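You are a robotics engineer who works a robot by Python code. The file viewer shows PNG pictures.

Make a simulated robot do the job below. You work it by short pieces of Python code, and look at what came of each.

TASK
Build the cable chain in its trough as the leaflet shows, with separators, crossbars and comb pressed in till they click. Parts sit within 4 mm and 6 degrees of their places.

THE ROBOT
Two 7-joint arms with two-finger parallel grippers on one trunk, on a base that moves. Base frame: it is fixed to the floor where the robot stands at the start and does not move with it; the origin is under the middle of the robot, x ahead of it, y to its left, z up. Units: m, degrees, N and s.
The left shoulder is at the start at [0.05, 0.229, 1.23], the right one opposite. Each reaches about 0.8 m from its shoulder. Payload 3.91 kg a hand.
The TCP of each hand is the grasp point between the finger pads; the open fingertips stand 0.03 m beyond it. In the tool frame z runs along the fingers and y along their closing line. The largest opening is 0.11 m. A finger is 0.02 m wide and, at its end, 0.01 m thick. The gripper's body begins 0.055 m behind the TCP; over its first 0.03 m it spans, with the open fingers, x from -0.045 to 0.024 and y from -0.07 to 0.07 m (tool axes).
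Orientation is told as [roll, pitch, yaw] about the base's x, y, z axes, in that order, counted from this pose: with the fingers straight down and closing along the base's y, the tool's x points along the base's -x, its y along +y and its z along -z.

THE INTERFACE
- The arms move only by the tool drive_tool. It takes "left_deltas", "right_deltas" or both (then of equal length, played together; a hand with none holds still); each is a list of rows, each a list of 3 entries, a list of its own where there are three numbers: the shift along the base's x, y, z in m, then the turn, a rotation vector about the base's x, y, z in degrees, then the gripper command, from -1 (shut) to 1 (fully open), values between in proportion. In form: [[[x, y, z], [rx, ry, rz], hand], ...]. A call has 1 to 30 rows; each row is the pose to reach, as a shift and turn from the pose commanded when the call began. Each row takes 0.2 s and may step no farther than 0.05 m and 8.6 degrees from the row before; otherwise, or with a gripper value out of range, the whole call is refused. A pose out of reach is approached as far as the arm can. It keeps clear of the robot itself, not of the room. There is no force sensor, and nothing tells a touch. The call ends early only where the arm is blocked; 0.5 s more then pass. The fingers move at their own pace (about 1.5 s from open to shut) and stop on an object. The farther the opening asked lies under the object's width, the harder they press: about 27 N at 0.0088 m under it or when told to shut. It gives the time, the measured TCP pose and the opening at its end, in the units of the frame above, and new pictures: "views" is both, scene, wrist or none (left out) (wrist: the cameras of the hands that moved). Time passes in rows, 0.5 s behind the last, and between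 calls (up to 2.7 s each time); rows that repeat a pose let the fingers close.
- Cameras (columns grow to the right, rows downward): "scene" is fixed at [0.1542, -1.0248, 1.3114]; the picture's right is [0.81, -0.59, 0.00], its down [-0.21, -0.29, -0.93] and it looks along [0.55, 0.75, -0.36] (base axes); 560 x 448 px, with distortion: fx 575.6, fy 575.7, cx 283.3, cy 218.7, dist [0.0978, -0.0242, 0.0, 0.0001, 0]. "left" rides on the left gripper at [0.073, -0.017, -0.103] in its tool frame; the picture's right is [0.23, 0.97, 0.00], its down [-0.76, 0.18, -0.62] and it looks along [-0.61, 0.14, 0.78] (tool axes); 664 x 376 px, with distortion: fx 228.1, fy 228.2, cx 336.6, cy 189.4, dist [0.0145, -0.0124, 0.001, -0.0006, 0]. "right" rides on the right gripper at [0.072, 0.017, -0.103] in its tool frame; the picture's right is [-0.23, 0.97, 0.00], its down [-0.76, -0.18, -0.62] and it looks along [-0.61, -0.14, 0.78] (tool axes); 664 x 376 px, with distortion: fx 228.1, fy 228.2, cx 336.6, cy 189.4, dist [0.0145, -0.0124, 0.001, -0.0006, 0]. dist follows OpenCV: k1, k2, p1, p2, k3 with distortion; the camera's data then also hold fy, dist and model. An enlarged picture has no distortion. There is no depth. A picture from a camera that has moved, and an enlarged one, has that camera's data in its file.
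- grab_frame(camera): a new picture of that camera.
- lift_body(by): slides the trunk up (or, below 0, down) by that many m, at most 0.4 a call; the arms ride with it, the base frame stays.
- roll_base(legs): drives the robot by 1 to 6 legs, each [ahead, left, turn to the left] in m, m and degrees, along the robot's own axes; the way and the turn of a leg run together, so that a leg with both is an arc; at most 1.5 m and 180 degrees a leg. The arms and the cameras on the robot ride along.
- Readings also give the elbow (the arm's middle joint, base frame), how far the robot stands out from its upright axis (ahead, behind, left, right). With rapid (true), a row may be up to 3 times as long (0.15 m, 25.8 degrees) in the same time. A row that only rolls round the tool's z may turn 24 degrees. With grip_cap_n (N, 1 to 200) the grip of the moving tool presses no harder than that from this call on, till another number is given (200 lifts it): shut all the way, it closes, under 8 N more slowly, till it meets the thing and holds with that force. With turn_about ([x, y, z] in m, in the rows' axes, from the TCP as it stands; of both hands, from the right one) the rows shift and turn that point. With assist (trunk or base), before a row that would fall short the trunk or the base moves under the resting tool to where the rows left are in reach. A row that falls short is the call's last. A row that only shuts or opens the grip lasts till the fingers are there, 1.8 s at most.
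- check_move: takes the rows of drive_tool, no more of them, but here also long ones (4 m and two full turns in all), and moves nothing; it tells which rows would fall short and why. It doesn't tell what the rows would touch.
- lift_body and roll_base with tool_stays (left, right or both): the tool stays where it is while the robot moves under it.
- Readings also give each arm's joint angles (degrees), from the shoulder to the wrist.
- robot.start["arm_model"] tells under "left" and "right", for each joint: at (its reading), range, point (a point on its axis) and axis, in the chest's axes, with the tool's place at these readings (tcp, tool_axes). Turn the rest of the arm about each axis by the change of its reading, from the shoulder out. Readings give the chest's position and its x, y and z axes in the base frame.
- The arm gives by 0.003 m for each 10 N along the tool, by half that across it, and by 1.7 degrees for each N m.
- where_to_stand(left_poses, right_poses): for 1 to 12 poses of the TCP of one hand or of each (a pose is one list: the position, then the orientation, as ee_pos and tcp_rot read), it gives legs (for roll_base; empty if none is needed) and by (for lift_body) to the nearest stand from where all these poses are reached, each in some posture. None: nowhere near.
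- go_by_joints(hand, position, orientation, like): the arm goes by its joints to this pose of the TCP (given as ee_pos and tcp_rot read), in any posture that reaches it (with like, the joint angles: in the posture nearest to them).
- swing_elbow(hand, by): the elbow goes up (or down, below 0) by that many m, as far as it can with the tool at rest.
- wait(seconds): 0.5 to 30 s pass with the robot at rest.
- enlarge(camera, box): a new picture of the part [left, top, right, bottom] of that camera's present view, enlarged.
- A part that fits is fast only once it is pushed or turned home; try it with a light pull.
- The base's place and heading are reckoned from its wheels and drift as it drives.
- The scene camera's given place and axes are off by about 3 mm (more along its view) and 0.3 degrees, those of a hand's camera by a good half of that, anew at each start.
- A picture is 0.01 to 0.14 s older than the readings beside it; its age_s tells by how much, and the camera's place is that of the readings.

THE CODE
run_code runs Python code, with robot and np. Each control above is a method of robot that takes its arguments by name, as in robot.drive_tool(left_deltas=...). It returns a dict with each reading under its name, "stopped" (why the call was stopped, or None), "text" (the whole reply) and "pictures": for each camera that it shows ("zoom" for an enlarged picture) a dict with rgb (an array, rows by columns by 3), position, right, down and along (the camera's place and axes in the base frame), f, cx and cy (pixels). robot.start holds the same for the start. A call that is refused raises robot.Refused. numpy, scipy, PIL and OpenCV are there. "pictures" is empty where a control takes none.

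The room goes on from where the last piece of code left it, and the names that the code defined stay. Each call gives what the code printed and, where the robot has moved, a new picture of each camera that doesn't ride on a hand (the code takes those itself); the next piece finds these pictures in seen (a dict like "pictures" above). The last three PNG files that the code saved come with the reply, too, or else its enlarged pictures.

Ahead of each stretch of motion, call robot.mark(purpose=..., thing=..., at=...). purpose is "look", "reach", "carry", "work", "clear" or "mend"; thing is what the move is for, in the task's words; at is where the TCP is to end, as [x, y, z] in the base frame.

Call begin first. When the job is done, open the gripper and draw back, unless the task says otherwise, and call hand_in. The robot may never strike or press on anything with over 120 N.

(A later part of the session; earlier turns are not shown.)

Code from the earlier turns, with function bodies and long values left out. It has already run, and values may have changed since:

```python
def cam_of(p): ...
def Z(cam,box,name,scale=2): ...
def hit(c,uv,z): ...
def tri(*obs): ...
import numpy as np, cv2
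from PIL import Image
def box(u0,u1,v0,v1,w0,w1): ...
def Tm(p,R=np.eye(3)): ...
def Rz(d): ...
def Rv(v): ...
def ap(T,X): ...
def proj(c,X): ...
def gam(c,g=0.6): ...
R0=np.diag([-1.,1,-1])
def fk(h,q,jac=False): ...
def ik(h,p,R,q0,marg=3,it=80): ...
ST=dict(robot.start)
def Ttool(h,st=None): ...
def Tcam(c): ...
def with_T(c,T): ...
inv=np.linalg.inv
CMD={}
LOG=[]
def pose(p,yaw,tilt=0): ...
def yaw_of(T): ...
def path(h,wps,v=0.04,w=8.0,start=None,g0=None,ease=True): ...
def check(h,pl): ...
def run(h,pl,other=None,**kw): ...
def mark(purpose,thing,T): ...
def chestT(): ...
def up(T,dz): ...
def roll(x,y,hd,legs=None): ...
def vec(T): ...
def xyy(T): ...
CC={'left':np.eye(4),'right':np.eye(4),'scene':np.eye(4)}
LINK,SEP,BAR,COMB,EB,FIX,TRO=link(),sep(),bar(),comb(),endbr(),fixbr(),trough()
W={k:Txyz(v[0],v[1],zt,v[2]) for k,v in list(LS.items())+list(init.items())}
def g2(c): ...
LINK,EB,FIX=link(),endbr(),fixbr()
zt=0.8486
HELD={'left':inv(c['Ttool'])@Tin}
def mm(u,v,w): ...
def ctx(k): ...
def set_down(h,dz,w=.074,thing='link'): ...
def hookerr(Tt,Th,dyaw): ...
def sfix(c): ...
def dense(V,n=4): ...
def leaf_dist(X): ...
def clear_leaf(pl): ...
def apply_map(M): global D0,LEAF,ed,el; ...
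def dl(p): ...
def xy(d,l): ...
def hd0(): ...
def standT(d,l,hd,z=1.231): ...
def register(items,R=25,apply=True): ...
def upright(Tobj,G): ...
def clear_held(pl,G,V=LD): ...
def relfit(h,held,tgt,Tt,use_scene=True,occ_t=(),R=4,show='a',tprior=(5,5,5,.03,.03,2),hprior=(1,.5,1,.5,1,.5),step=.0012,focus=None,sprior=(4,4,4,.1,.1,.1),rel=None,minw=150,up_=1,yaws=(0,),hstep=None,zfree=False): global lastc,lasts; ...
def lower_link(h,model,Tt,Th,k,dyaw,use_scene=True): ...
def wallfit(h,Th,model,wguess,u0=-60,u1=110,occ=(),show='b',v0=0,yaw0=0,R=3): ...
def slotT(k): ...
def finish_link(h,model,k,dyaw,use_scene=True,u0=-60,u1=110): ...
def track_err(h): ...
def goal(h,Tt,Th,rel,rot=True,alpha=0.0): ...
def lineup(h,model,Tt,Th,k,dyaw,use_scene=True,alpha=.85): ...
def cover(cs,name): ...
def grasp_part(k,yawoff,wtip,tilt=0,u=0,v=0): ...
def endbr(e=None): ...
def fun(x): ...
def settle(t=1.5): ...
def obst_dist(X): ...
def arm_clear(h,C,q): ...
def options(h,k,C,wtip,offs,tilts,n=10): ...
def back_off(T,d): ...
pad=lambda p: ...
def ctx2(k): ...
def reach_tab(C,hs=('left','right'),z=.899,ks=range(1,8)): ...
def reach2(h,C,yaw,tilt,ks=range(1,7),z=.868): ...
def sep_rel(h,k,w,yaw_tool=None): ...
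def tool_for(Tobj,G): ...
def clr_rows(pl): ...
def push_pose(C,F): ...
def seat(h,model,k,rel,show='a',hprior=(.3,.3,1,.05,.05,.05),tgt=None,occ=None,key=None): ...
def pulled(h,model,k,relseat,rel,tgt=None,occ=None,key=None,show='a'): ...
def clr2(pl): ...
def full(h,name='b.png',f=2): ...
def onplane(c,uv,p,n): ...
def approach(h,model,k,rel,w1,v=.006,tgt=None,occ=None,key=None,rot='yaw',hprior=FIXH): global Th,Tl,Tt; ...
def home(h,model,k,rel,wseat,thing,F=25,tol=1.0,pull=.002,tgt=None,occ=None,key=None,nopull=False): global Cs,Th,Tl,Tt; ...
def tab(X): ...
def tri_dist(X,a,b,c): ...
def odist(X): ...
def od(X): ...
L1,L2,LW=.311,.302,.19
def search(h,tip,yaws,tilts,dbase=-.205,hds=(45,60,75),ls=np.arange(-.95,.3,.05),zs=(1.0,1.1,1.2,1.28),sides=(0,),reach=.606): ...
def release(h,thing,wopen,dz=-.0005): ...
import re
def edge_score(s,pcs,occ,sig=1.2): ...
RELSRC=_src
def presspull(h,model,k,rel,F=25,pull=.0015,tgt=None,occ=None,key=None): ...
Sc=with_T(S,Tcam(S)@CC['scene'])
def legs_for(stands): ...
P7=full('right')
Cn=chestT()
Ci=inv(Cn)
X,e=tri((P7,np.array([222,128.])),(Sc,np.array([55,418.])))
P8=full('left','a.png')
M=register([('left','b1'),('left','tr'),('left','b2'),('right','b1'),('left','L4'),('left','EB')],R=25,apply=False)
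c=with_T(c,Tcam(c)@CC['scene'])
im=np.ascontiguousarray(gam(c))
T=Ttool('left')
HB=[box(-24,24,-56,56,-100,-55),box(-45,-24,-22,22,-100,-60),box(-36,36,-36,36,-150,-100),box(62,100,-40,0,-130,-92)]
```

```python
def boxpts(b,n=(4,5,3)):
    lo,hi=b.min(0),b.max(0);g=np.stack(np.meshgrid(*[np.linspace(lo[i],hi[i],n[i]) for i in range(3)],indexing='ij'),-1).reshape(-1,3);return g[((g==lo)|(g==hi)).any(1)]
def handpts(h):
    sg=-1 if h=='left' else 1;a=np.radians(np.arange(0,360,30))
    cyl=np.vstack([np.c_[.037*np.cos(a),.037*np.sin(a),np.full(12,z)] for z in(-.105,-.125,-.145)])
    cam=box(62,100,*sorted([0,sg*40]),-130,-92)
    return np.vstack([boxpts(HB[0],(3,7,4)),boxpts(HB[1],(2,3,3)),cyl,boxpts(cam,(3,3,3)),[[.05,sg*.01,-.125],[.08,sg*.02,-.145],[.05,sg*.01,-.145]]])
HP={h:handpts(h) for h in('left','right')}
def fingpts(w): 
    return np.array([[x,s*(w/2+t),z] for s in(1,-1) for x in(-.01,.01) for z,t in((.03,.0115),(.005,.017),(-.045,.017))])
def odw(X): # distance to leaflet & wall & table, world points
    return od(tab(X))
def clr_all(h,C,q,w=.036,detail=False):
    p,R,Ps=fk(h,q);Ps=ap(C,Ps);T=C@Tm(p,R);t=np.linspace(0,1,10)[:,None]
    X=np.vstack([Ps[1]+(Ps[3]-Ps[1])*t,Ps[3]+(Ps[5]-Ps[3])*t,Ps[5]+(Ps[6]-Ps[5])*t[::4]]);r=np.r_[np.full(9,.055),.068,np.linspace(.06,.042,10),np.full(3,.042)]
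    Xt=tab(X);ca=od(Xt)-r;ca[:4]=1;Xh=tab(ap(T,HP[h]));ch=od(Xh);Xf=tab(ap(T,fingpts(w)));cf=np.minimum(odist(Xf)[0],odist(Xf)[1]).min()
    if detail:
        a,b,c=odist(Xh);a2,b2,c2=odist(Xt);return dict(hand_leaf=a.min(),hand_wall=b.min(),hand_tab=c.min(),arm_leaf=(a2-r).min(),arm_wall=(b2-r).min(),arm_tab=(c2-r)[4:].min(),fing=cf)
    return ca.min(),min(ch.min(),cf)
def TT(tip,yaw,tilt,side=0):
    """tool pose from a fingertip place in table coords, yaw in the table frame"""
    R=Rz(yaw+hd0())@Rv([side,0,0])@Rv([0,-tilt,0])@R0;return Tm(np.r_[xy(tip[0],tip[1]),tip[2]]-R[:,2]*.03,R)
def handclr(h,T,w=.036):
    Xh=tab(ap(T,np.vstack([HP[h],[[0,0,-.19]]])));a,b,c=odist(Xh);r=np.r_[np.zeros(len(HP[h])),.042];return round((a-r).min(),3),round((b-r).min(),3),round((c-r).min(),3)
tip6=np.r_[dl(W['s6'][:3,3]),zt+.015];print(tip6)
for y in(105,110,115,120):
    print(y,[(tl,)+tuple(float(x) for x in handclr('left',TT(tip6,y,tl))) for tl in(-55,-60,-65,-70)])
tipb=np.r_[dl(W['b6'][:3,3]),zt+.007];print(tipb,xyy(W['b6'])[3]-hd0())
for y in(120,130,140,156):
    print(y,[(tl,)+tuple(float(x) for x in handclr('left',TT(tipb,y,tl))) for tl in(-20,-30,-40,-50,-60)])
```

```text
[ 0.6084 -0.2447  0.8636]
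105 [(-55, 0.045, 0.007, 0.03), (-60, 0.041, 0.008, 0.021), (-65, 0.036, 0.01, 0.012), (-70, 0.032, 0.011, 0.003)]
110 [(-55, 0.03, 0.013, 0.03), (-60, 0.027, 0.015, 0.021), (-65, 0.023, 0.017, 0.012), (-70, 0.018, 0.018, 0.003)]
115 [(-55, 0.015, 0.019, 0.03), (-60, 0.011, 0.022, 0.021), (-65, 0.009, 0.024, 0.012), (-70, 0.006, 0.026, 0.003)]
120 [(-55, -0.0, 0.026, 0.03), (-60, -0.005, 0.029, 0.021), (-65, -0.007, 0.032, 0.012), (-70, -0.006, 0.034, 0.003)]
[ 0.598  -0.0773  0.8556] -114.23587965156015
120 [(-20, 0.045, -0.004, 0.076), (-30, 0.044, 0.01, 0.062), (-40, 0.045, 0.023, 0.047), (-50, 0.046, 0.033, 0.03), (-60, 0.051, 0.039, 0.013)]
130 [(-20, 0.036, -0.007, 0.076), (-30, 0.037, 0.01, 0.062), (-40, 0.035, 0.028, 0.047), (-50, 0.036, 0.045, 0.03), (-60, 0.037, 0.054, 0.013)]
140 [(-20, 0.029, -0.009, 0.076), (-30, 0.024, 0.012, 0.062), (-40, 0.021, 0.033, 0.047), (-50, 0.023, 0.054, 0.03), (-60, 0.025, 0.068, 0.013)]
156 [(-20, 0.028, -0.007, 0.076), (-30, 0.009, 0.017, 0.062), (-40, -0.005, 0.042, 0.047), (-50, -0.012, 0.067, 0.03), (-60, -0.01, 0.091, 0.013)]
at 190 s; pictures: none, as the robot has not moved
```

```python
def sweep(h,C,T,q0,step=6,n=40):
    """null-space sweep from q0; rows q(7), elbow table coords(3), arm clearance"""
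    Ci=inv(C);p=ap(Ci,T[:3,3]);R=Ci[:3,:3]@T[:3,:3];q,e=ik(h,p,R,q0,it=150)
    if e>1e-3:return np.zeros((0,11))
    out=[]
    for sgn in(1,-1):
        qq=q.copy();prev=None;seq=[]
        for i in range(n):
            pp,RR,Ps,J=fk(h,qq,True);seq.append(np.r_[qq,tab(ap(C,Ps[3]))[0],clr_all(h,C,qq)[0]]);nv=np.linalg.svd(J)[2][-1]
            if prev is None: nv=nv*np.sign(nv[2])*sgn
            elif nv@prev<0:nv=-nv
            prev=nv;q2,e=ik(h,p,R,qq+nv*step)
            if e>1e-3 or np.linalg.norm(q2-qq)<step*.3:break
            qq=q2
        out=seq[::-1]+out if sgn==1 else out+seq[1:]
    return np.array(out)
T6=TT(tip6,110,-60);Tb6=TT(tipb,135,-50)
qs=[30,90,-80,40,-90,30,0]
import itertools,time
t0=time.time()
for d,hd,l,z in itertools.product((-.21,),(-60,-72),(.05,.1,.15),(1.03,1.1)):
    s=''
    for T in(T6,Tb6):
        F=sweep('left',standT(d,l,hd,z),T,qs,10,12)
        if len(F)==0:s+=' none';continue
        b=F[F[:,10].argmax()];g=F[F[:,10]>.005]
        s+=' | best %.3f j4 %d elb %s'%(b[10],b[3],b[7:10].round(2))+(' ok z[%.2f,%.2f]'%(g[:,9].min(),g[:,9].max()) if len(g) else '')
    print(d,hd,l,z,s)
print(time.time()-t0)
```

```text
-0.21 -60 0.05 1.03  | best 0.007 j4 52 elb [0.32 0.13 0.96] ok z[0.93,0.99] | best 0.041 j4 86 elb [0.29 0.27 1.02] ok z[1.02,1.15]
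-0.21 -60 0.05 1.1  | best -0.005 j4 46 elb [0.31 0.12 1.01] | best 0.042 j4 83 elb [0.29 0.26 1.09] ok z[1.00,1.10]
-0.21 -60 0.1 1.03  | best 0.005 j4 42 elb [0.32 0.13 0.97] ok z[0.96,0.98] | best 0.041 j4 82 elb [0.3  0.28 0.99] ok z[0.93,1.04]
-0.21 -60 0.1 1.1  | best -0.009 j4 34 elb [0.31 0.12 1.02] | best 0.041 j4 79 elb [0.31 0.26 1.12] ok z[0.94,1.12]
-0.21 -60 0.15 1.03  | best -0.007 j4 23 elb [0.3  0.11 0.99] | best 0.041 j4 77 elb [0.31 0.29 1.01] ok z[0.94,1.06]
-0.21 -60 0.15 1.1  none | best 0.041 j4 74 elb [0.32 0.26 1.13] ok z[0.93,1.13]
-0.21 -72 0.05 1.03  | best 0.010 j4 62 elb [0.32 0.13 0.94] ok z[0.94,1.01] | best 0.041 j4 90 elb [0.27 0.26 0.99] ok z[0.94,1.17]
-0.21 -72 0.05 1.1  | best -0.002 j4 58 elb [0.31 0.13 1.01] | best 0.041 j4 87 elb [0.28 0.25 1.07] ok z[1.01,1.18]
-0.21 -72 0.1 1.03  | best 0.013 j4 56 elb [0.33 0.14 0.96] ok z[0.93,1.02] | best 0.041 j4 88 elb [0.3  0.26 1.09] ok z[0.97,1.17]
-0.21 -72 0.1 1.1  | best 0.001 j4 51 elb [0.32 0.13 1.  ] | best 0.041 j4 85 elb [0.31 0.24 1.14] ok z[1.04,1.18]
-0.21 -72 0.15 1.03  | best 0.012 j4 47 elb [0.32 0.14 0.96] ok z[0.93,1.03] | best 0.041 j4 85 elb [0.31 0.28 1.06] ok z[1.00,1.17]
-0.21 -72 0.15 1.1  | best -0.001 j4 40 elb [0.32 0.13 1.01] | best 0.041 j4 82 elb [0.32 0.25 1.15] ok z[1.07,1.18]
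3.4319088459014893
at 190 s; pictures: none, as the robot has not moved
```

```python
Cn=chestT();Ci=inv(Cn)
for uv in[(184,243),(195,212),(205,190),(222,128)]:
    print(uv,[ (ap(Ci,onplane(P7,uv,ap(Cn,np.array([x,0,0])),Cn[:3,0]))+[0,0,Cn[2,3]]).round(3).tolist() for x in(-.05,0,.05,.1)])
for (y,tl) in((110,-60),(108,-63),(110,-65),(112,-63)):
  T=TT(tip6,y,tl);print(y,tl,handclr('left',T))
  for d,hd,l,z in itertools.product((-.21,),(-74,),(.1,),(.97,1.0,1.03,1.06)):
    F=sweep('left',standT(d,l,hd,z),T,qs,8,14)
    b=F[F[:,10].argmax()];g=F[F[:,10]>.003]
    print('  ',d,hd,l,z,'best %.3f q %s elb %s'%(b[10],b[:7].round(0),b[7:10].round(2))+(' ok z[%.2f,%.2f]'%(g[:,9].min(),g[:,9].max()) if len(g) else ''),{k:round(float(v),3) for k,v in clr_all('left',standT(d,l,hd,z),b[:7],detail=True).items() if k[:3]=='arm'})
```

```text
(184, 243) [[-0.05, 0.204, 0.833], [-0.0, 0.165, 0.872], [0.05, 0.127, 0.911], [0.1, 0.088, 0.95]]
(195, 212) [[-0.05, 0.231, 0.716], [-0.0, 0.19, 0.766], [0.05, 0.148, 0.817], [0.1, 0.107, 0.868]]
(205, 190) [[-0.05, 0.249, 0.608], [-0.0, 0.206, 0.67], [0.05, 0.162, 0.731], [0.1, 0.119, 0.792]]
(222, 128) [[-0.05, 0.388, 0.099], [-0.0, 0.331, 0.211], [0.05, 0.274, 0.323], [0.1, 0.217, 0.435]]
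110 -60 (np.float64(0.027), np.float64(0.015), np.float64(0.021))
   -0.21 -74 0.1 0.97 best 0.019 q [ 45.  80. -32.  59. -75.  43. -32.] elb [0.33 0.14 0.94] ok z[0.92,0.99] {'arm_leaf': 0.019, 'arm_wall': 0.055, 'arm_tab': 0.021}
   -0.21 -74 0.1 1.0 best 0.017 q [ 30.  75. -13.  59. -81.  44. -33.] elb [0.33 0.14 0.94] ok z[0.93,1.02] {'arm_leaf': 0.017, 'arm_wall': 0.055, 'arm_tab': 0.021}
   -0.21 -74 0.1 1.03 best 0.013 q [ 27.  74. -13.  58. -79.  41. -37.] elb [0.32 0.14 0.96] ok z[0.93,1.04] {'arm_leaf': 0.013, 'arm_wall': 0.055, 'arm_tab': 0.04}
   -0.21 -74 0.1 1.06 best 0.009 q [ 24.  71. -11.  56. -79.  39. -40.] elb [0.32 0.14 0.97] ok z[0.93,1.03] {'arm_leaf': 0.009, 'arm_wall': 0.055, 'arm_tab': 0.055}
108 -63 (np.float64(0.03), np.float64(0.013), np.float64(0.016))
   -0.21 -74 0.1 0.97 best 0.025 q [ 56.  83. -50.  58. -60.  38. -42.] elb [0.33 0.15 0.95] ok z[0.92,0.99] {'arm_leaf': 0.025, 'arm_wall': 0.052, 'arm_tab': 0.034}
   -0.21 -74 0.1 1.0 best 0.024 q [ 31.  78. -20.  58. -68.  40. -42.] elb [0.33 0.15 0.95] ok z[0.93,1.02] {'arm_leaf': 0.024, 'arm_wall': 0.052, 'arm_tab': 0.031}
   -0.21 -74 0.1 1.03 best 0.020 q [ 25.  74. -13.  57. -70.  39. -45.] elb [0.32 0.14 0.96] ok z[0.93,1.05] {'arm_leaf': 0.02, 'arm_wall': 0.052, 'arm_tab': 0.04}
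   -0.21 -74 0.1 1.06 best 0.016 q [ 23.  71. -12.  55. -69.  38. -49.] elb [0.32 0.14 0.97] ok z[0.94,1.06] {'arm_leaf': 0.016, 'arm_wall': 0.052, 'arm_tab': 0.051}
110 -65 (np.float64(0.023), np.float64(0.017), np.float64(0.012))
   -0.21 -74 0.1 0.97 best 0.018 q [ 45.  84. -40.  62. -61.  33. -39.] elb [0.33 0.16 0.95] ok z[0.93,0.99] {'arm_leaf': 0.018, 'arm_wall': 0.058, 'arm_tab': 0.032}
   -0.21 -74 0.1 1.0 best 0.018 q [ 40.  83. -40.  61. -55.  30. -45.] elb [0.33 0.16 0.97] ok z[0.93,1.02] {'arm_leaf': 0.018, 'arm_wall': 0.058, 'arm_tab': 0.045}
   -0.21 -74 0.1 1.03 best 0.018 q [ 35.  81. -39.  60. -49.  27. -51.] elb [0.33 0.15 0.99] ok z[0.92,1.05] {'arm_leaf': 0.018, 'arm_wall': 0.058, 'arm_tab': 0.045}
   -0.21 -74 0.1 1.06 best 0.017 q [ 19.  71.  -9.  57. -68.  33. -48.] elb [0.32 0.15 0.97] ok z[0.95,1.06] {'arm_leaf': 0.017, 'arm_wall': 0.058, 'arm_tab': 0.045}
112 -63 (np.float64(0.019), np.float64(0.019), np.float64(0.016))
   -0.21 -74 0.1 0.97 best 0.014 q [ 47.  84. -41.  63. -69.  34. -31.] elb [0.33 0.16 0.95] ok z[0.93,0.98] {'arm_leaf': 0.014, 'arm_wall': 0.062, 'arm_tab': 0.033}
   -0.21 -74 0.1 1.0 best 0.014 q [ 42.  83. -41.  62. -64.  30. -36.] elb [0.33 0.16 0.97] ok z[0.93,1.01] {'arm_leaf': 0.014, 'arm_wall': 0.062, 'arm_tab': 0.051}
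   -0.21 -74 0.1 1.03 best 0.014 q [ 37.  82. -39.  61. -59.  27. -41.] elb [0.33 0.15 0.99] ok z[0.92,1.04] {'arm_leaf': 0.014, 'arm_wall': 0.062, 'arm_tab': 0.051}
   -0.21 -74 0.1 1.06 best 0.012 q [ 19.  72.  -9.  59. -76.  33. -39.] elb [0.32 0.15 0.97] ok z[0.94,1.05] {'arm_leaf': 0.012, 'arm_wall': 0.062, 'arm_tab': 0.051}
at 190 s; pictures: none, as the robot has not moved
```

```python
lg=legs_for([(-.21,.10,-74)]);print(lg)
mark('carry','separator',np.r_[xy(.07,-.28),1.13])
r=roll(0,0,0,legs=lg);print(r['stopped'])
settle(1.0)
P7=full('right')
M=register([('left','b1'),('left','tr'),('left','b2'),('right','b1'),('left','L4'),('left','EB')],R=15,apply=False)
```

```text
[[0.012685251038349145, 0.0946299401929638, -2.723434403080006]]
time: 192.7
left_ee_pos: [0.4844, -0.2191, 1.1304]
left_tcp_rot: [-0.1, 0.2, -7.5]
left_gripper_width: 0.003
left_joint angles: [97.8, 40.8, -83.7, 104.2, -81.2, 99.3, -58.6]
left_elbow: [0.6542, 0.0223, 1.2648]
right_ee_pos: [0.1458, -0.3142, 1.1226]
right_tcp_rot: [0.2, 0.1, 130.4]
right_gripper_width: 0.036
right_joint angles: [77.8, 46.8, -59.4, 119.5, -86.9, 113.0, 56.2]
right_elbow: [-0.1288, -0.3238, 1.1959]
trunk travel left (down, up): [-0.452, 0.051]
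robot x, y, heading: [0.1533, 0.1106, -64.5]
stands out: [0.5, 0.295, 0.479, 0.512]
chest position: [0.1526, 0.1086, 1.2334]
chest axes: [[0.4308, -0.9025, 0.0], [0.9025, 0.4308, 0.0], [0.0, 0.0, 1.0]]
stopped in leg 1: the robot was blocked (the scanner: something stands in the base's way); the commanded pose is now the measured one
stopped in leg 1: the robot was blocked (the scanner: something stands in the base's way); the commanded pose is now the measured one
left b1 [1.5 2.2 0. ] 0.11 [(154, 156, 0.092)]
left tr [2.  2.4 0. ] -0.03 [(309, 362, 0.099)]
left b2 [1.6 2.3 0. ] 0.18 [(157, 165, 0.043)]
right b1 [-1.5  1.9  0. ] -0.19 [(181, 199, 0.026)]
left L4 [ 2.4  3.6 -0. ] -0.24 [(615, 905, 0.151)]
left EB [ 2.1  2.8 -0. ] 0.46 [(533, 796, 0.093)]
shift [1.6544 2.4877 0.067 ] res [-0.   0.2 -0.3  0.  -0.3  0.3  2.5  0.4 -0.4 -1.  -0.  -0.2  0.2 -0.4  0.5 -1.  -1.2  1.6]
at 194 s; pictures: scene, b.png, a.png
```

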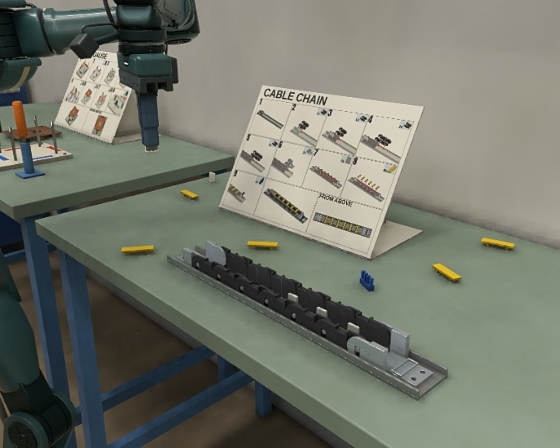

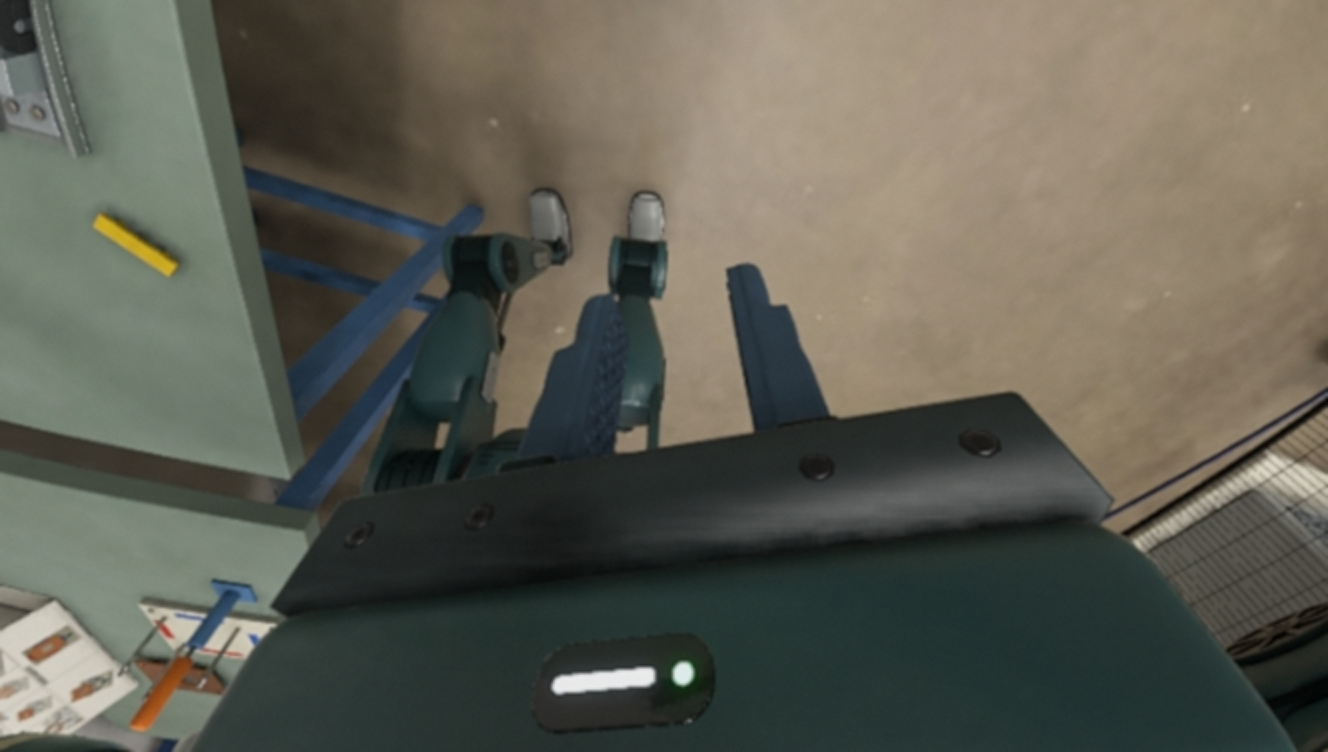

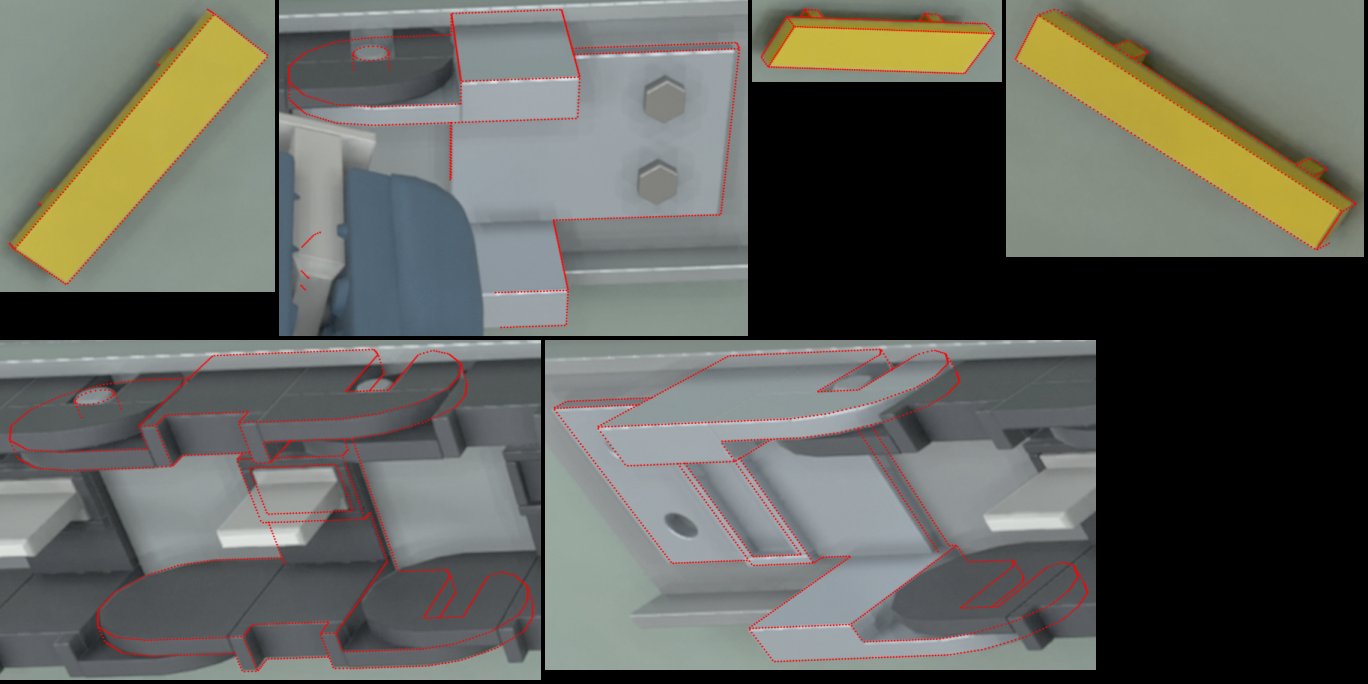

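```python
apply_map(M)
Cn=chestT();print(dl(Cn[:3,3]),np.degrees(np.arctan2(Cn[1,0],Cn[0,0]))-hd0())
so=np.array([eval(re.search(r'stands out: (\[.*?\])',t).group(1)) for t in LOG if 'stands out' in t]);print(so.min(0))
for uv in[(237,102),(242,106),(240,112)]: print(dl(hit(P7,uv,0)))
for nm,uv in dict(rleg=(171,50),lleg=(432,42)).items(): print(nm,dl(ap(M,hit(P8,uv,0))))
def rs2(h,tip,yaws,tilts,stands,zs,sides=(0,),reach=.606):
    out=[];sg=-1 if h=='right' else 1
    St=np.array([[d+.05*np.cos(np.radians(a))-sg*.229*np.sin(np.radians(a)),l+.05*np.sin(np.radians(a))+sg*.229*np.cos(np.radians(a)),z,d,l,a] for d,l,a in stands for z in zs])
    ph=np.radians(np.arange(0,360,10));t=np.linspace(0,1,10);rr=np.r_[.066,np.linspace(.052,.04,9)]
    for y in yaws:
      for tl in tilts:
        for sd in sides:
            R=Rz(y)@Rv([sd,0,0])@Rv([0,-tl,0])@R0;p=tip-R[:,2]*.03
            ch=od(HP[h]@R.T+p).min();Wp=p-R[:,2]*LW
            ch=min(ch,(od(Wp+np.outer([0,.03],R[:,2]))-.042).min())
            if ch<.004: continue
            v=Wp-St[:,:3];n=np.linalg.norm(v,axis=1);ok=(n<reach)&(n>.25)
            if not ok.any():continue
            s=St[ok];v=v[ok]/n[ok,None];n=n[ok];a=(n*n+L1*L1-L2*L2)/(2*n);r=np.sqrt(L1*L1-a*a)
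            e1=np.cross(v,[0,0,1]);e1/=np.linalg.norm(e1,axis=1)[:,None];e2=np.cross(e1,v)
            E=(s[:,:3]+v*a[:,None])[:,None]+r[:,None,None]*(e1[:,None]*np.cos(ph)[None,:,None]+e2[:,None]*np.sin(ph)[None,:,None])
            X=E[:,:,None]+(Wp-E)[:,:,None]*t[None,None,:,None];cl=(od(X)-rr).min(2)
            i,j=np.unravel_index(cl.argmax(),cl.shape);out.append((min(ch,cl[i,j]),ch,cl[i,j],y,tl,sd,*s[i,3:6],s[i,2],n[i],*E[i,j]))
    return np.array(sorted(out,reverse=True))
LEG=np.array([.012,.132])
def okstand(d,l,R=.305): return np.hypot(d-LEG[0],l-LEG[1])>R
for dmax in(-.21,-.19,-.17):
    sts=[(d,l,a) for d in np.arange(dmax,-.29,-.02) for l in np.arange(-.16,.1,.015) for a in(-35,-45,-55,-65,-75) if okstand(d,l)]
    print('left',dmax);print(rs2('left',tip6,np.arange(104,118,2),(-55,-60,-63,-66),sts,(.98,1.03))[:4].round(3))
sts=[(-.21,l,a) for l in np.arange(-.66,-.4,.03) for a in(55,65,75)]
print('right');print(rs2('right',tip6,np.arange(240,262,2),(-50,-55,-60,-63,-66),sts,(.98,1.03,1.1),sides=(-10,0,10))[:6].round(3))
```

```text
[-0.2759  0.0866] -72.14811537292036
[0.438 0.295 0.295 0.426]
[0.0418 0.1368]
[0.0153 0.1494]
[0.0224 0.1859]
rleg [ 0.0451 -1.056 ]
lleg [0.0395 0.1482]
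left -0.21
[[  0.01    0.01    0.013 106.    -66.      0.     -0.21   -0.085 -55.      0.98    0.55    0.297   0.109   0.943]
 [  0.01    0.01    0.013 108.    -66.      0.     -0.21   -0.085 -55.      0.98    0.544   0.295   0.114   0.942]
 [  0.01    0.01    0.011 110.    -66.      0.     -0.21   -0.085 -55.      0.98    0.538   0.293   0.118   0.941]
 [  0.009   0.009   0.012 104.    -66.      0.     -0.21   -0.085 -55.      0.98    0.557   0.299   0.103   0.944]]
left -0.19
[[  0.013   0.013   0.015 108.    -63.      0.     -0.19   -0.1   -55.      0.98    0.524   0.306   0.121   0.944]
 [  0.012   0.016   0.012 110.    -63.      0.     -0.19   -0.1   -55.      0.98    0.518   0.304   0.125   0.943]
 [  0.011   0.011   0.017 106.    -63.      0.     -0.19   -0.1   -55.      0.98    0.53    0.308   0.117   0.945]
 [  0.01    0.01    0.021 106.    -66.      0.     -0.19   -0.1   -55.      0.98    0.529   0.306   0.121   0.939]]
left -0.17
[[  0.016   0.016   0.017 110.    -63.      0.     -0.17   -0.115 -55.      0.98    0.497   0.311   0.133   0.94 ]
 [  0.013   0.013   0.015 112.    -63.      0.     -0.17   -0.115 -55.      0.98    0.491   0.309   0.136   0.94 ]
 [  0.013   0.013   0.02  108.    -63.      0.     -0.17   -0.115 -55.      0.98    0.503   0.313   0.13    0.941]
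 [  0.013   0.015   0.013 110.    -60.      0.     -0.17   -0.115 -55.      0.98    0.499   0.314   0.129   0.946]]
right
[[  0.012   0.012   0.015 250.    -55.      0.     -0.21   -0.6    75.      0.98    0.559   0.333  -0.621   0.942]
 [  0.012   0.012   0.025 244.    -60.    -10.     -0.21   -0.63   75.      0.98    0.561   0.334  -0.643   0.955]
 [  0.012   0.015   0.012 248.    -55.      0.     -0.21   -0.6    75.      0.98    0.554   0.332  -0.624   0.94 ]
 [  0.011   0.011   0.022 248.    -60.      0.     -0.21   -0.63   75.      0.98    0.558   0.334  -0.644   0.955]
 [  0.01    0.01    0.017 252.    -55.      0.     -0.21   -0.6    75.      0.98    0.563   0.333  -0.618   0.944]
 [  0.01    0.01    0.019 246.    -60.      0.     -0.21   -0.66   75.      0.98    0.566   0.331  -0.642   0.937]]
at 194 s; pictures: none, as the robot has not moved
```

```python
STD=(-.205,-.09,-55)
CLL=standT(*STD,1.233)
reach2('left',CLL,98.0,0,range(1,6));reach2('left',CLL,8.0,0,range(1,6),z=.8825);reach2('left',CLL,188.0,0,range(1,6),z=.8825)
reach2('right',CLL,8.0,0,range(1,7),z=.8825);reach2('right',CLL,188.0,0,range(1,7),z=.8825)
options('left','s2',CLL,.0135,(0,180),(0,));options('left','b2',CLL,.0064,(90,270),(0,));options('left','b1',CLL,.0064,(90,270),(0,));options('left','b3',CLL,.0064,(90,270),(0,))
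for (y,tl) in((108,-63),(110,-64)):
  T=TT(tip6,y,tl);print(y,tl,handclr('left',T))
  for z in(.97,1.0,1.03):
    F=sweep('left',standT(*STD,z),T,qs,8,14)
    b=F[F[:,10].argmax()];g=F[F[:,10]>.0]
    print('  ',z,'best %.3f q %s elb %s'%(b[10],b[:7].round(0),b[7:10].round(2))+(' ok z[%.2f,%.2f]'%(g[:,9].min(),g[:,9].max()) if len(g) else ''),{k:round(float(v),3) for k,v in clr_all('left',standT(*STD,z),b[:7],detail=True).items() if k[:3]=='arm'})
```

```text
left 98.0 0 1:6 j2[33,42] j6[57,102] j7[29,50] | 2:7 j2[25,33] j6[56,80] j7[38,43] | 3:8 j2[5,24] j6[40,99] j7[23,35] | 4:7 j2[9,13] j6[64,97] j7[17,26] | 5:8 j2[-5,1] j6[59,90] j7[9,15]
left 8.0 0 1:7 j2[37,42] j6[63,101] j7[-57,-41] | 2:3 j2[13,32] j6[39,105] j7[-63,-49] | 3:8 j2[8,24] j6[44,91] j7[-59,-54] | 4:6 j2[8,14] j6[61,97] j7[-70,-62] | 5:5 j2[-5,1] j6[60,85] j7[-78,-74]
left 188.0 0 1:5 j2[22,41] j6[41,96] j7[126,141] | 2:3 j2[26,33] j6[67,106] j7[115,132] | 3:2 j2[5,20] j6[41,99] j7[115,118] | 4:4 j2[-1,14] j6[46,82] j7[107,117] | 5:4 j2[-6,1] j6[59,88] j7[100,105]
right 8.0 0 1:3 j2[-13,-9] j6[67,86] j7[-146,-143] | 2:6 j2[-8,-4] j6[66,96] j7[-159,-152] | 3:3 j2[-2,-1] j6[91,95] j7[-169,-166] | 4:- | 5:- | 6:3 j2[-11,-5] j6[66,84] j7[153,158]
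right 188.0 0 1:3 j2[-16,-9] j6[60,99] j7[26,35] | 2:6 j2[-18,-4] j6[49,82] j7[21,27] | 3:3 j2[-4,-1] j6[66,90] j7[14,18] | 4:7 j2[-13,1] j6[50,92] j7[-3,7] | 5:4 j2[-10,0] j6[56,89] j7[-13,-4] | 6:4 j2[-7,-5] j6[71,82] j7[-21,-21]
s2 0 0 yaw 107 leaf [0.056 0.056] wall 0.159  j7[-68,-62] elbz[1.07,1.32] j4 85; j7[-53,-53] elbz[1.17,1.24] j4 85;
s2 180 0 yaw 287 leaf [0.115 0.115] wall 0.156  j7[96,123] elbz[1.28,1.33] j4 85;
b2 90 0 yaw 92 leaf [0.046 0.046] wall 0.276  j7[-51,-38] elbz[1.12,1.29] j4 115;
b2 270 0 yaw 272 leaf [0.060 0.060] wall 0.277  j7[19,142] elbz[1.24,1.37] j4 115;
b1 90 0 -
b1 270 0 -
b3 90 0 yaw 136 leaf [0.068 0.068] wall 0.274  j7[44,61] elbz[1.05,1.28] j4 108;
b3 270 0 yaw 316 leaf [0.064 0.064] wall 0.267  j7[-124,-120] elbz[1.15,1.22] j4 108;
108 -63 (np.float64(0.03), np.float64(0.013), np.float64(0.016))
   0.97 best 0.006 q [ 54.  77. -44.  63. -59.  47. -50.] elb [0.3  0.11 0.93] ok z[0.92,0.98] {'arm_leaf': 0.006, 'arm_wall': 0.052, 'arm_tab': 0.016}
   1.0 best 0.003 q [ 46.  75. -38.  63. -58.  45. -53.] elb [0.3  0.11 0.95] ok z[0.92,0.98] {'arm_leaf': 0.003, 'arm_wall': 0.052, 'arm_tab': 0.033}
   1.03 best 0.000 q [ 39.  73. -31.  62. -59.  44. -56.] elb [0.3  0.11 0.96] ok z[0.96,0.96] {'arm_leaf': -0.0, 'arm_wall': 0.052, 'arm_tab': 0.044}
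110 -64 (np.float64(0.024), np.float64(0.016), np.float64(0.014))
   0.97 best 0.007 q [ 49.  77. -39.  66. -61.  44. -47.] elb [0.3  0.11 0.93] ok z[0.92,0.98] {'arm_leaf': 0.007, 'arm_wall': 0.057, 'arm_tab': 0.013}
   1.0 best 0.004 q [ 35.  72. -21.  66. -67.  46. -48.] elb [0.29 0.11 0.93] ok z[0.92,0.97] {'arm_leaf': 0.004, 'arm_wall': 0.057, 'arm_tab': 0.012}
   1.03 best -0.000 q [ 29.  69. -15.  64. -70.  46. -50.] elb [0.29 0.1  0.94] {'arm_leaf': -0.0, 'arm_wall': 0.057, 'arm_tab': 0.02}
at 194 s; pictures: none, as the robot has not moved
```

```python
lg=legs_for([(-.278,.01,-66),STD]);print(lg)
mark('carry','separator',np.r_[xy(.178,-.358),1.13])
r=roll(0,0,0,legs=lg);print(r['stopped'])
settle(1.0)
P8=full('left');P7=cam_of(robot.grab_frame(camera='right')['pictures']['right'])
Cn=chestT();print(dl(Cn[:3,3]),np.degrees(np.arctan2(Cn[1,0],Cn[0,0]))-hd0())
```

```text
[[0.07083954664241683, -0.02932846273941312, 6.148115372920358], [0.12317156671231926, 0.014315585248218158, 11.0]]
time: 196.1
left_ee_pos: [0.6579, -0.2752, 1.1303]
left_tcp_rot: [0.0, 0.2, 9.4]
left_gripper_width: 0.003
left_joint angles: [97.8, 40.8, -83.7, 104.2, -81.2, 99.3, -58.6]
left_elbow: [0.7527, 0.0045, 1.2661]
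right_ee_pos: [0.364, -0.4645, 1.1229]
right_tcp_rot: [0.2, 0.3, 147.4]
right_gripper_width: 0.036
right_joint angles: [77.8, 46.8, -59.4, 119.5, -86.9, 113.0, 56.2]
right_elbow: [0.1001, -0.557, 1.1936]
trunk travel left (down, up): [-0.452, 0.051]
robot x, y, heading: [0.2441, -0.0567, -47.6]
stands out: [0.5, 0.295, 0.479, 0.513]
chest position: [0.2452, -0.0578, 1.2334]
chest axes: [[0.6756, -0.7373, 0.0004], [0.7373, 0.6756, 0.0001], [-0.0004, 0.0002, 1.0]]
None
[-0.206  -0.0897] -55.15752725766454
at 197 s; pictures: scene, b.png
```

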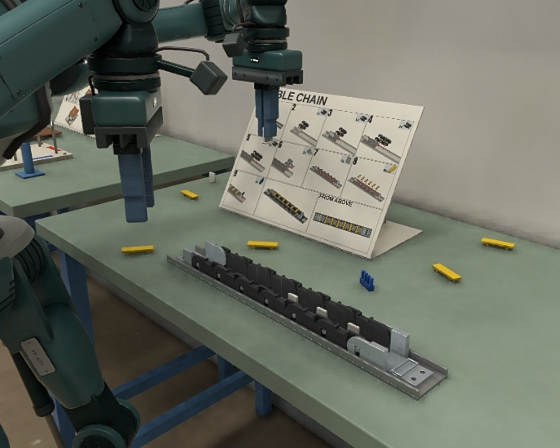

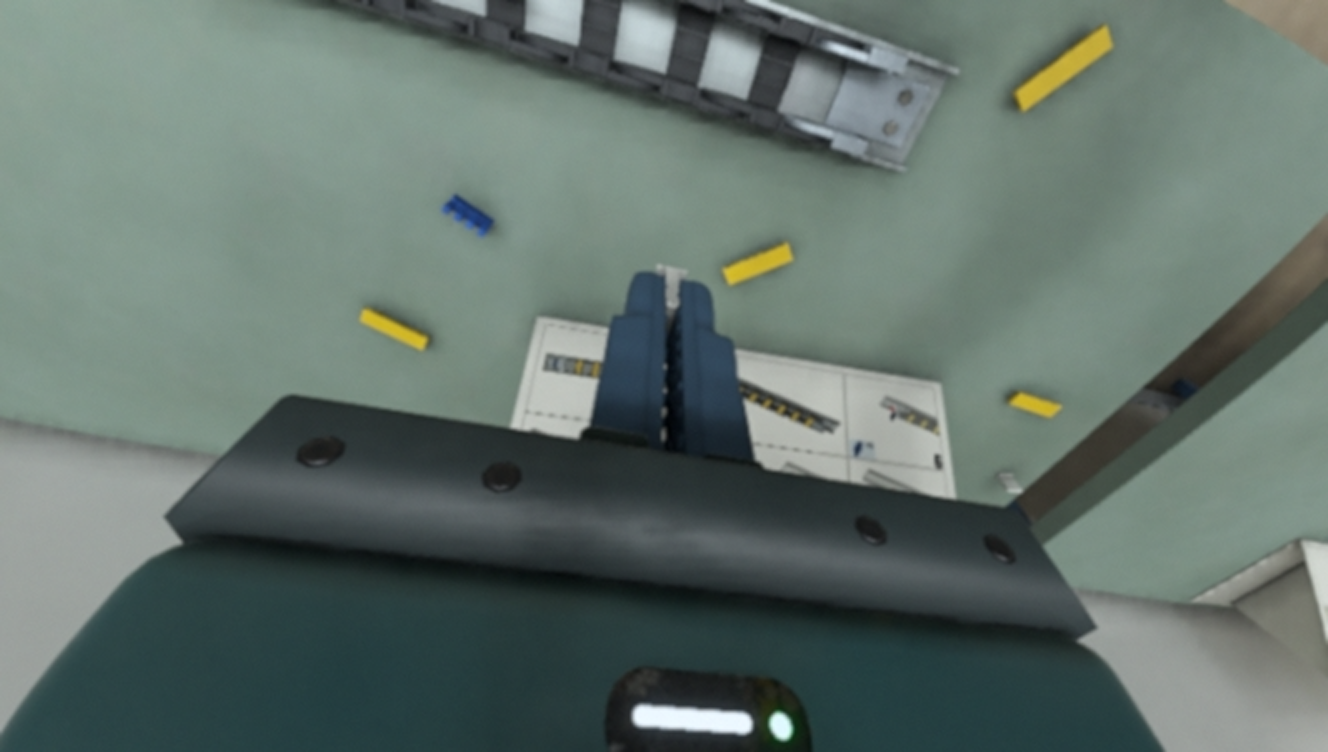

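```python
M=register([('left','b3'),('left','tr'),('left','b1'),('left','b2'),('left','cb'),('left','b4')],R=15,apply=False)
apply_map(M)
for k in(1,2,3): W['L%d'%k]=slotT(k)@mm(-.2*k,0,0)
k=1;rel=sep_rel('left',k,0,98)
Tg=upright(W['L1']@rel@mm(0,0,24),HELD['left']);C0=CMD['left'];print(Tg[:3,3],yaw_of(Tg),yaw_of(C0))
pl=path('left',[dict(T=pose(Tg[:3,3]+[.01,-.005,.06],85,0)),dict(T=up(Tg,.02),v=.025),dict(T=Tg,v=.02)])
print(len(pl),check('left',pl))
```

```text
left b3 [-1.3 -1.4  0. ] 0.13 [(139, 140, 0.082)]
left tr [-2.2 -1.9 -0. ] 0.18 [(439, 550, 0.125)]
left b1 [-1.6 -2.6  0. ] -0.05 [(136, 145, 0.118)]
left b2 [-0.9 -3.6  0. ] 0.06 [(186, 198, 0.134)]
left cb [-2.8 -1.2  0. ] -0.05 [(281, 297, 0.176)]
left b4 [-2.6 -1.9  0. ] 0.15 [(189, 200, 0.039)]
shift [-1.8923 -2.0202 -0.0056] res [-0.5 -0.5  0.2 -0.1 -0.3  0.5 -0.8  1.3  0.7 -0.7  0.5 -0.1  0.5  0.7 -0.2  0.3 -0.2  0.6]
[ 0.5902 -0.2283  0.9187] -261.91863811203655 9.400000000000006
14 every row is in reach
at 197 s; pictures: scene, a.png
```

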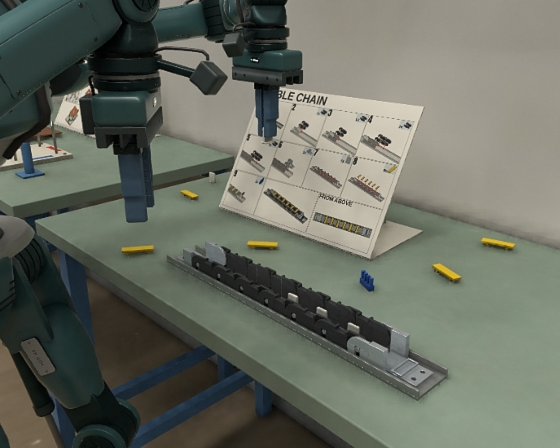

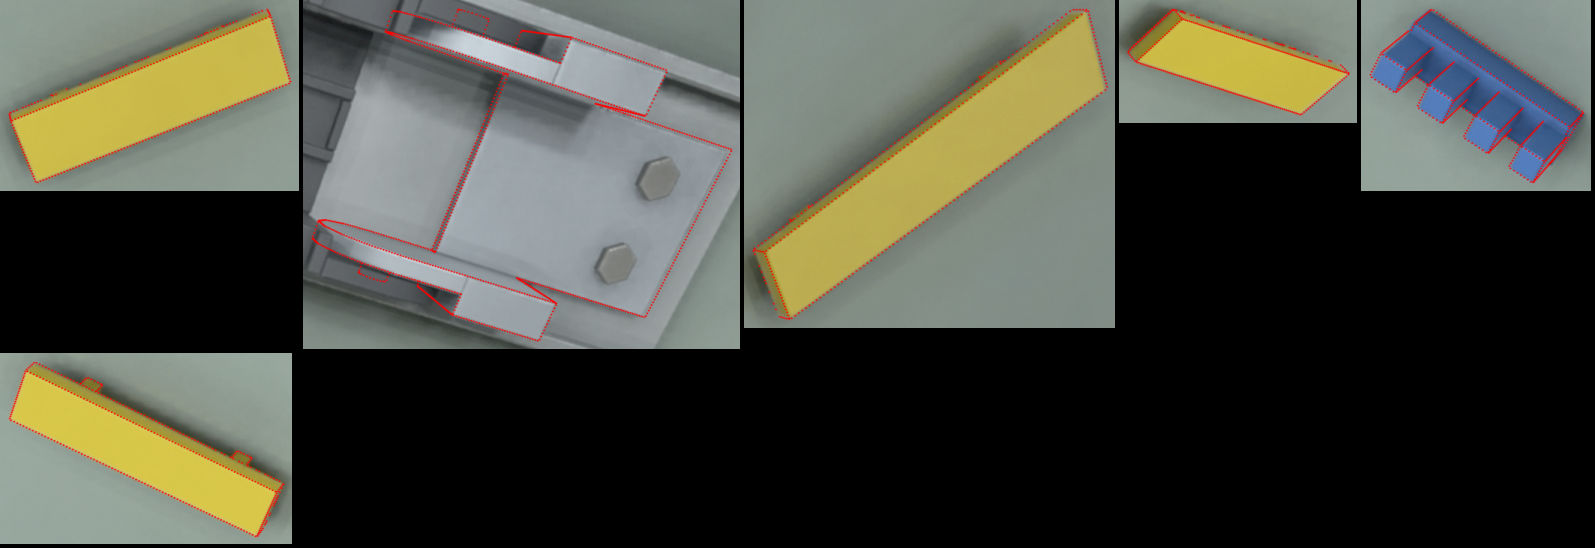

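```python
mark('carry','separator',up(Tg,-.0204))
run('left',pl);settle(1.2)
Tt,Th,Tl=relfit('left',SEP,LINK,W['L1'],occ_t=ctx2(1),R=6,hprior=(1,.4,1,.3,1,.5),hstep=.0007,zfree=True);print(vec(inv(Tt@rel)@Th).round(2))
print(clr_all('left',chestT(),ST['left_joint angles'],detail=True))
```

```text
left t=200.4 pos [ 0.5919 -0.2294  0.9197] err [ 1.7 -1.1  1. ] [ 0.06  0.21 -0.08] w 0.003 q [76.8, 42.8, -99.3, 119.4, -108.1, 78.6, 44.6] elb [0.7486, 0.023, 1.1713] chest 1.2296
los -0.5 22.3
fit [(32, 36, 0.039), (586, 614, 0.118), (144, 146, 0.056), (475, 498, 0.08)] 
 hand only [   2.05   -0.31   25.23   -0.1    -0.32 -179.76] 
 both      [   1.98   -0.34   24.87    1.34   -0.36 -179.77]  slip [-0.19  0.05 -0.02 -0.01  0.81  0.05] 
 target [  0.5904  -0.2248   0.8509 -82.391 ]
[-1.98  0.34 24.87  0.23  0.85  0.22]
{'hand_leaf': np.float64(0.2084900141467018), 'hand_wall': np.float64(0.48305166668927446), 'hand_tab': np.float64(0.12501406090518463), 'arm_leaf': np.float64(0.10489035982075964), 'arm_wall': np.float64(0.2801913835906539), 'arm_tab': np.float64(0.1694738372279523), 'fing': np.float64(0.20115443944858338)}
at 202 s; pictures: scene, a.png
```

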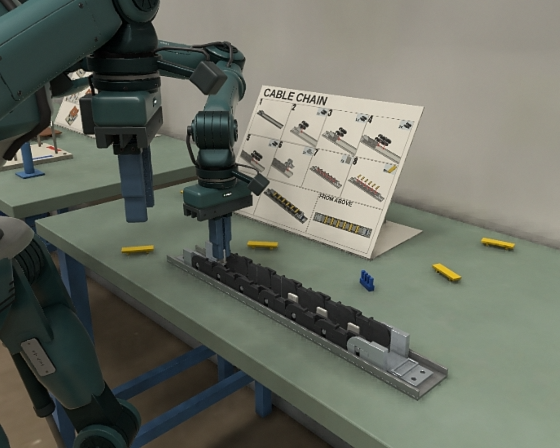

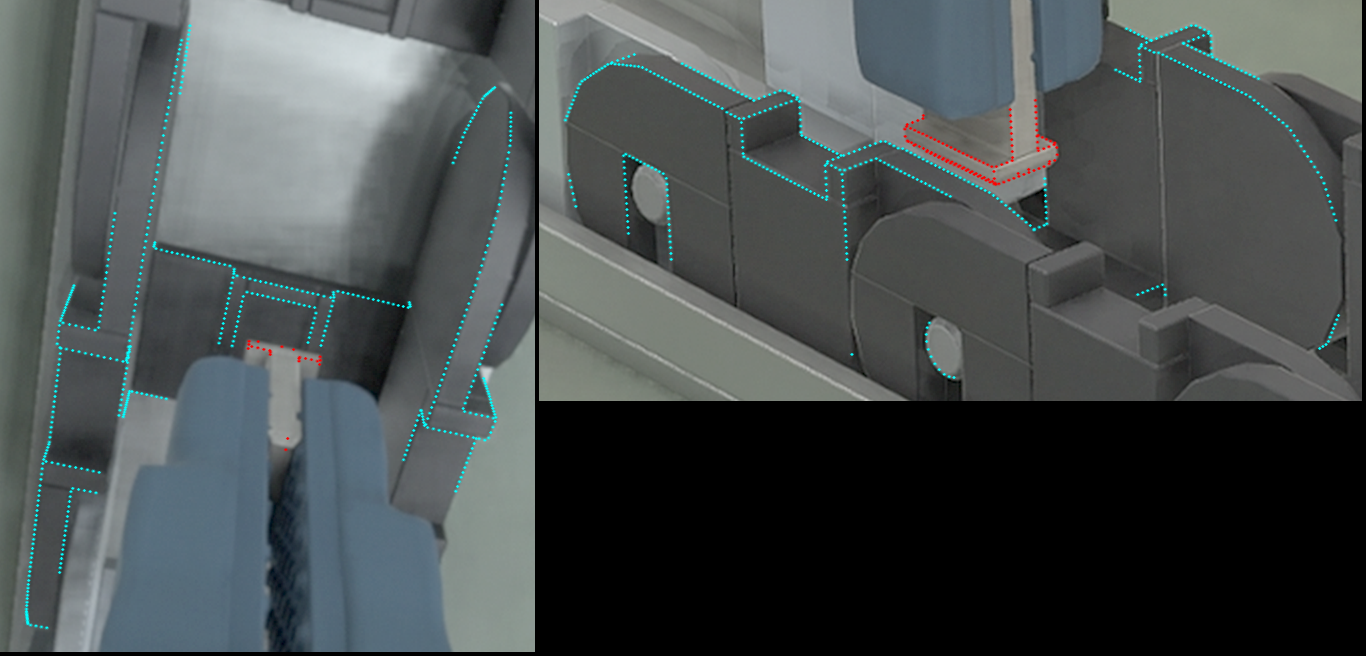

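```python
exec(RELSRC.replace("tb=ts[int(np.argmax(sc))]","tb=ts[int(np.argmax(sc))] if max(sc)>12 else 0."))
approach('left',SEP,1,rel,8.5)
```

```text
step [  0.1   2.  -16.4]
left t=202.7 pos [ 0.5906 -0.2257  0.9026] err [0.3 0.6 0.3] [0.06 0.21 0.14] w 0.003 q [74.9, 42.8, -100.4, 118.5, -110.4, 77.0, 44.5] elb [0.748, 0.0209, 1.1653] chest 1.2296
los 0.0 8.4
fit [(27, 34, 0.047), (535, 557, 0.106), (0, 0, None), (479, 497, 0.077)] 
 hand only [  -0.84   -0.11    8.      1.38   -0.39 -179.83] 
 both      [  -0.83   -0.1     8.05    1.38   -0.41 -179.79]  slip [-0. -0. -0. -0. -0.  0.] 
 target [  0.5884  -0.2256   0.8517 -82.3157]
  REL [0.83 0.1  8.05 0.26 0.88 0.21] tilt [ 0.08 -0.02]
at 203 s; pictures: scene, a.png
```

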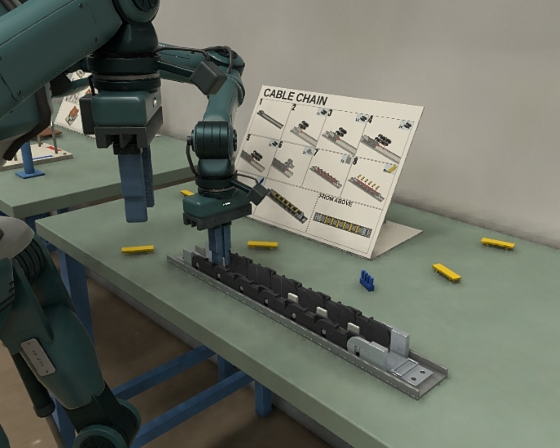

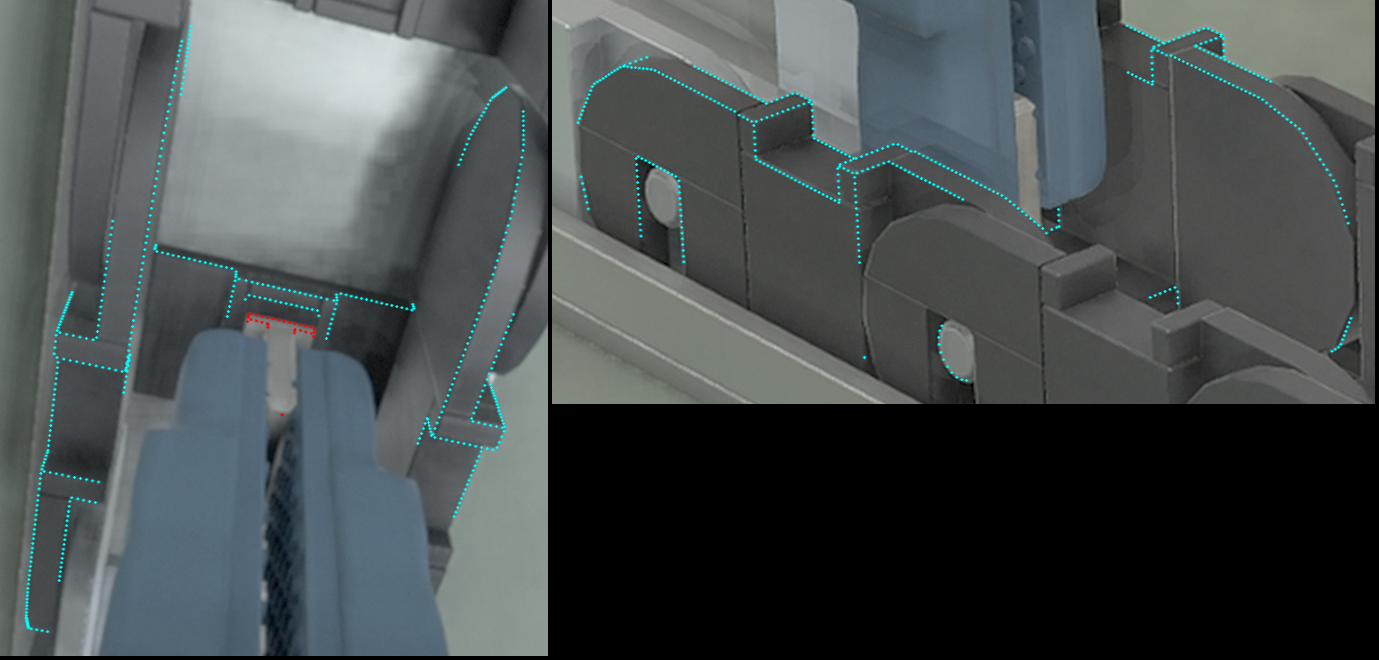

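```python
home('left',SEP,1,rel,3.6,'separator',tol=1.3,pull=.002)
```

```text
step [ 0.2 -0.8 -4.5]
left t=204.4 pos [ 0.5917 -0.2278  0.8991] err [ 1.2 -0.7  2.7] [0.18 0.13 0.35] w 0.003 q [74.5, 42.4, -100.5, 117.7, -110.8, 76.8, 44.3] elb [0.7495, 0.0228, 1.1587] chest 1.2297
los 0.0 3.1
fit [(7, 9, 0.014), (493, 512, 0.094), (0, 0, None), (464, 484, 0.073)] 
 hand only [   0.44    0.33    3.51    1.18   -0.1  -179.79] 
 both      [   0.46    0.37    3.49    1.18   -0.12 -179.79]  slip [-0.04 -0.3  -0.7   0.   -0.    0.  ] 
 target [  0.5886  -0.2263   0.8508 -82.2901]
  REL [-0.46 -0.37  3.49  0.08  0.75  0.2 ] tilt [ 0.11 -0.02]
left t=206.1 pos [ 0.5921 -0.2283  0.9005] err [ 1.6 -1.2  0.6] [0.06 0.21 0.35] w 0.003 q [74.5, 42.5, -100.3, 118.0, -110.7, 76.9, 44.3] elb [0.7479, 0.0208, 1.1591] chest 1.2294
los 0.0 0
fit [(7, 7, 0.156), (491, 509, 0.096), (0, 0, None), (458, 482, 0.081)] 
 hand only [   0.42   -0.37    4.22    0.96   -0.86 -179.81] 
 both      [   0.41    0.06    3.59    0.7    -0.66 -179.84]  slip [-0.07 -0.18 -0.55  0.   -0.    0.  ] 
 target [  0.5897  -0.2256   0.8525 -82.3217]
  REL [-0.41 -0.06  3.59  0.42  0.44  0.16] link lifted 1.6 [ 0.25 -0.3 ]
at 206 s; pictures: scene, a.png, b.png
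```

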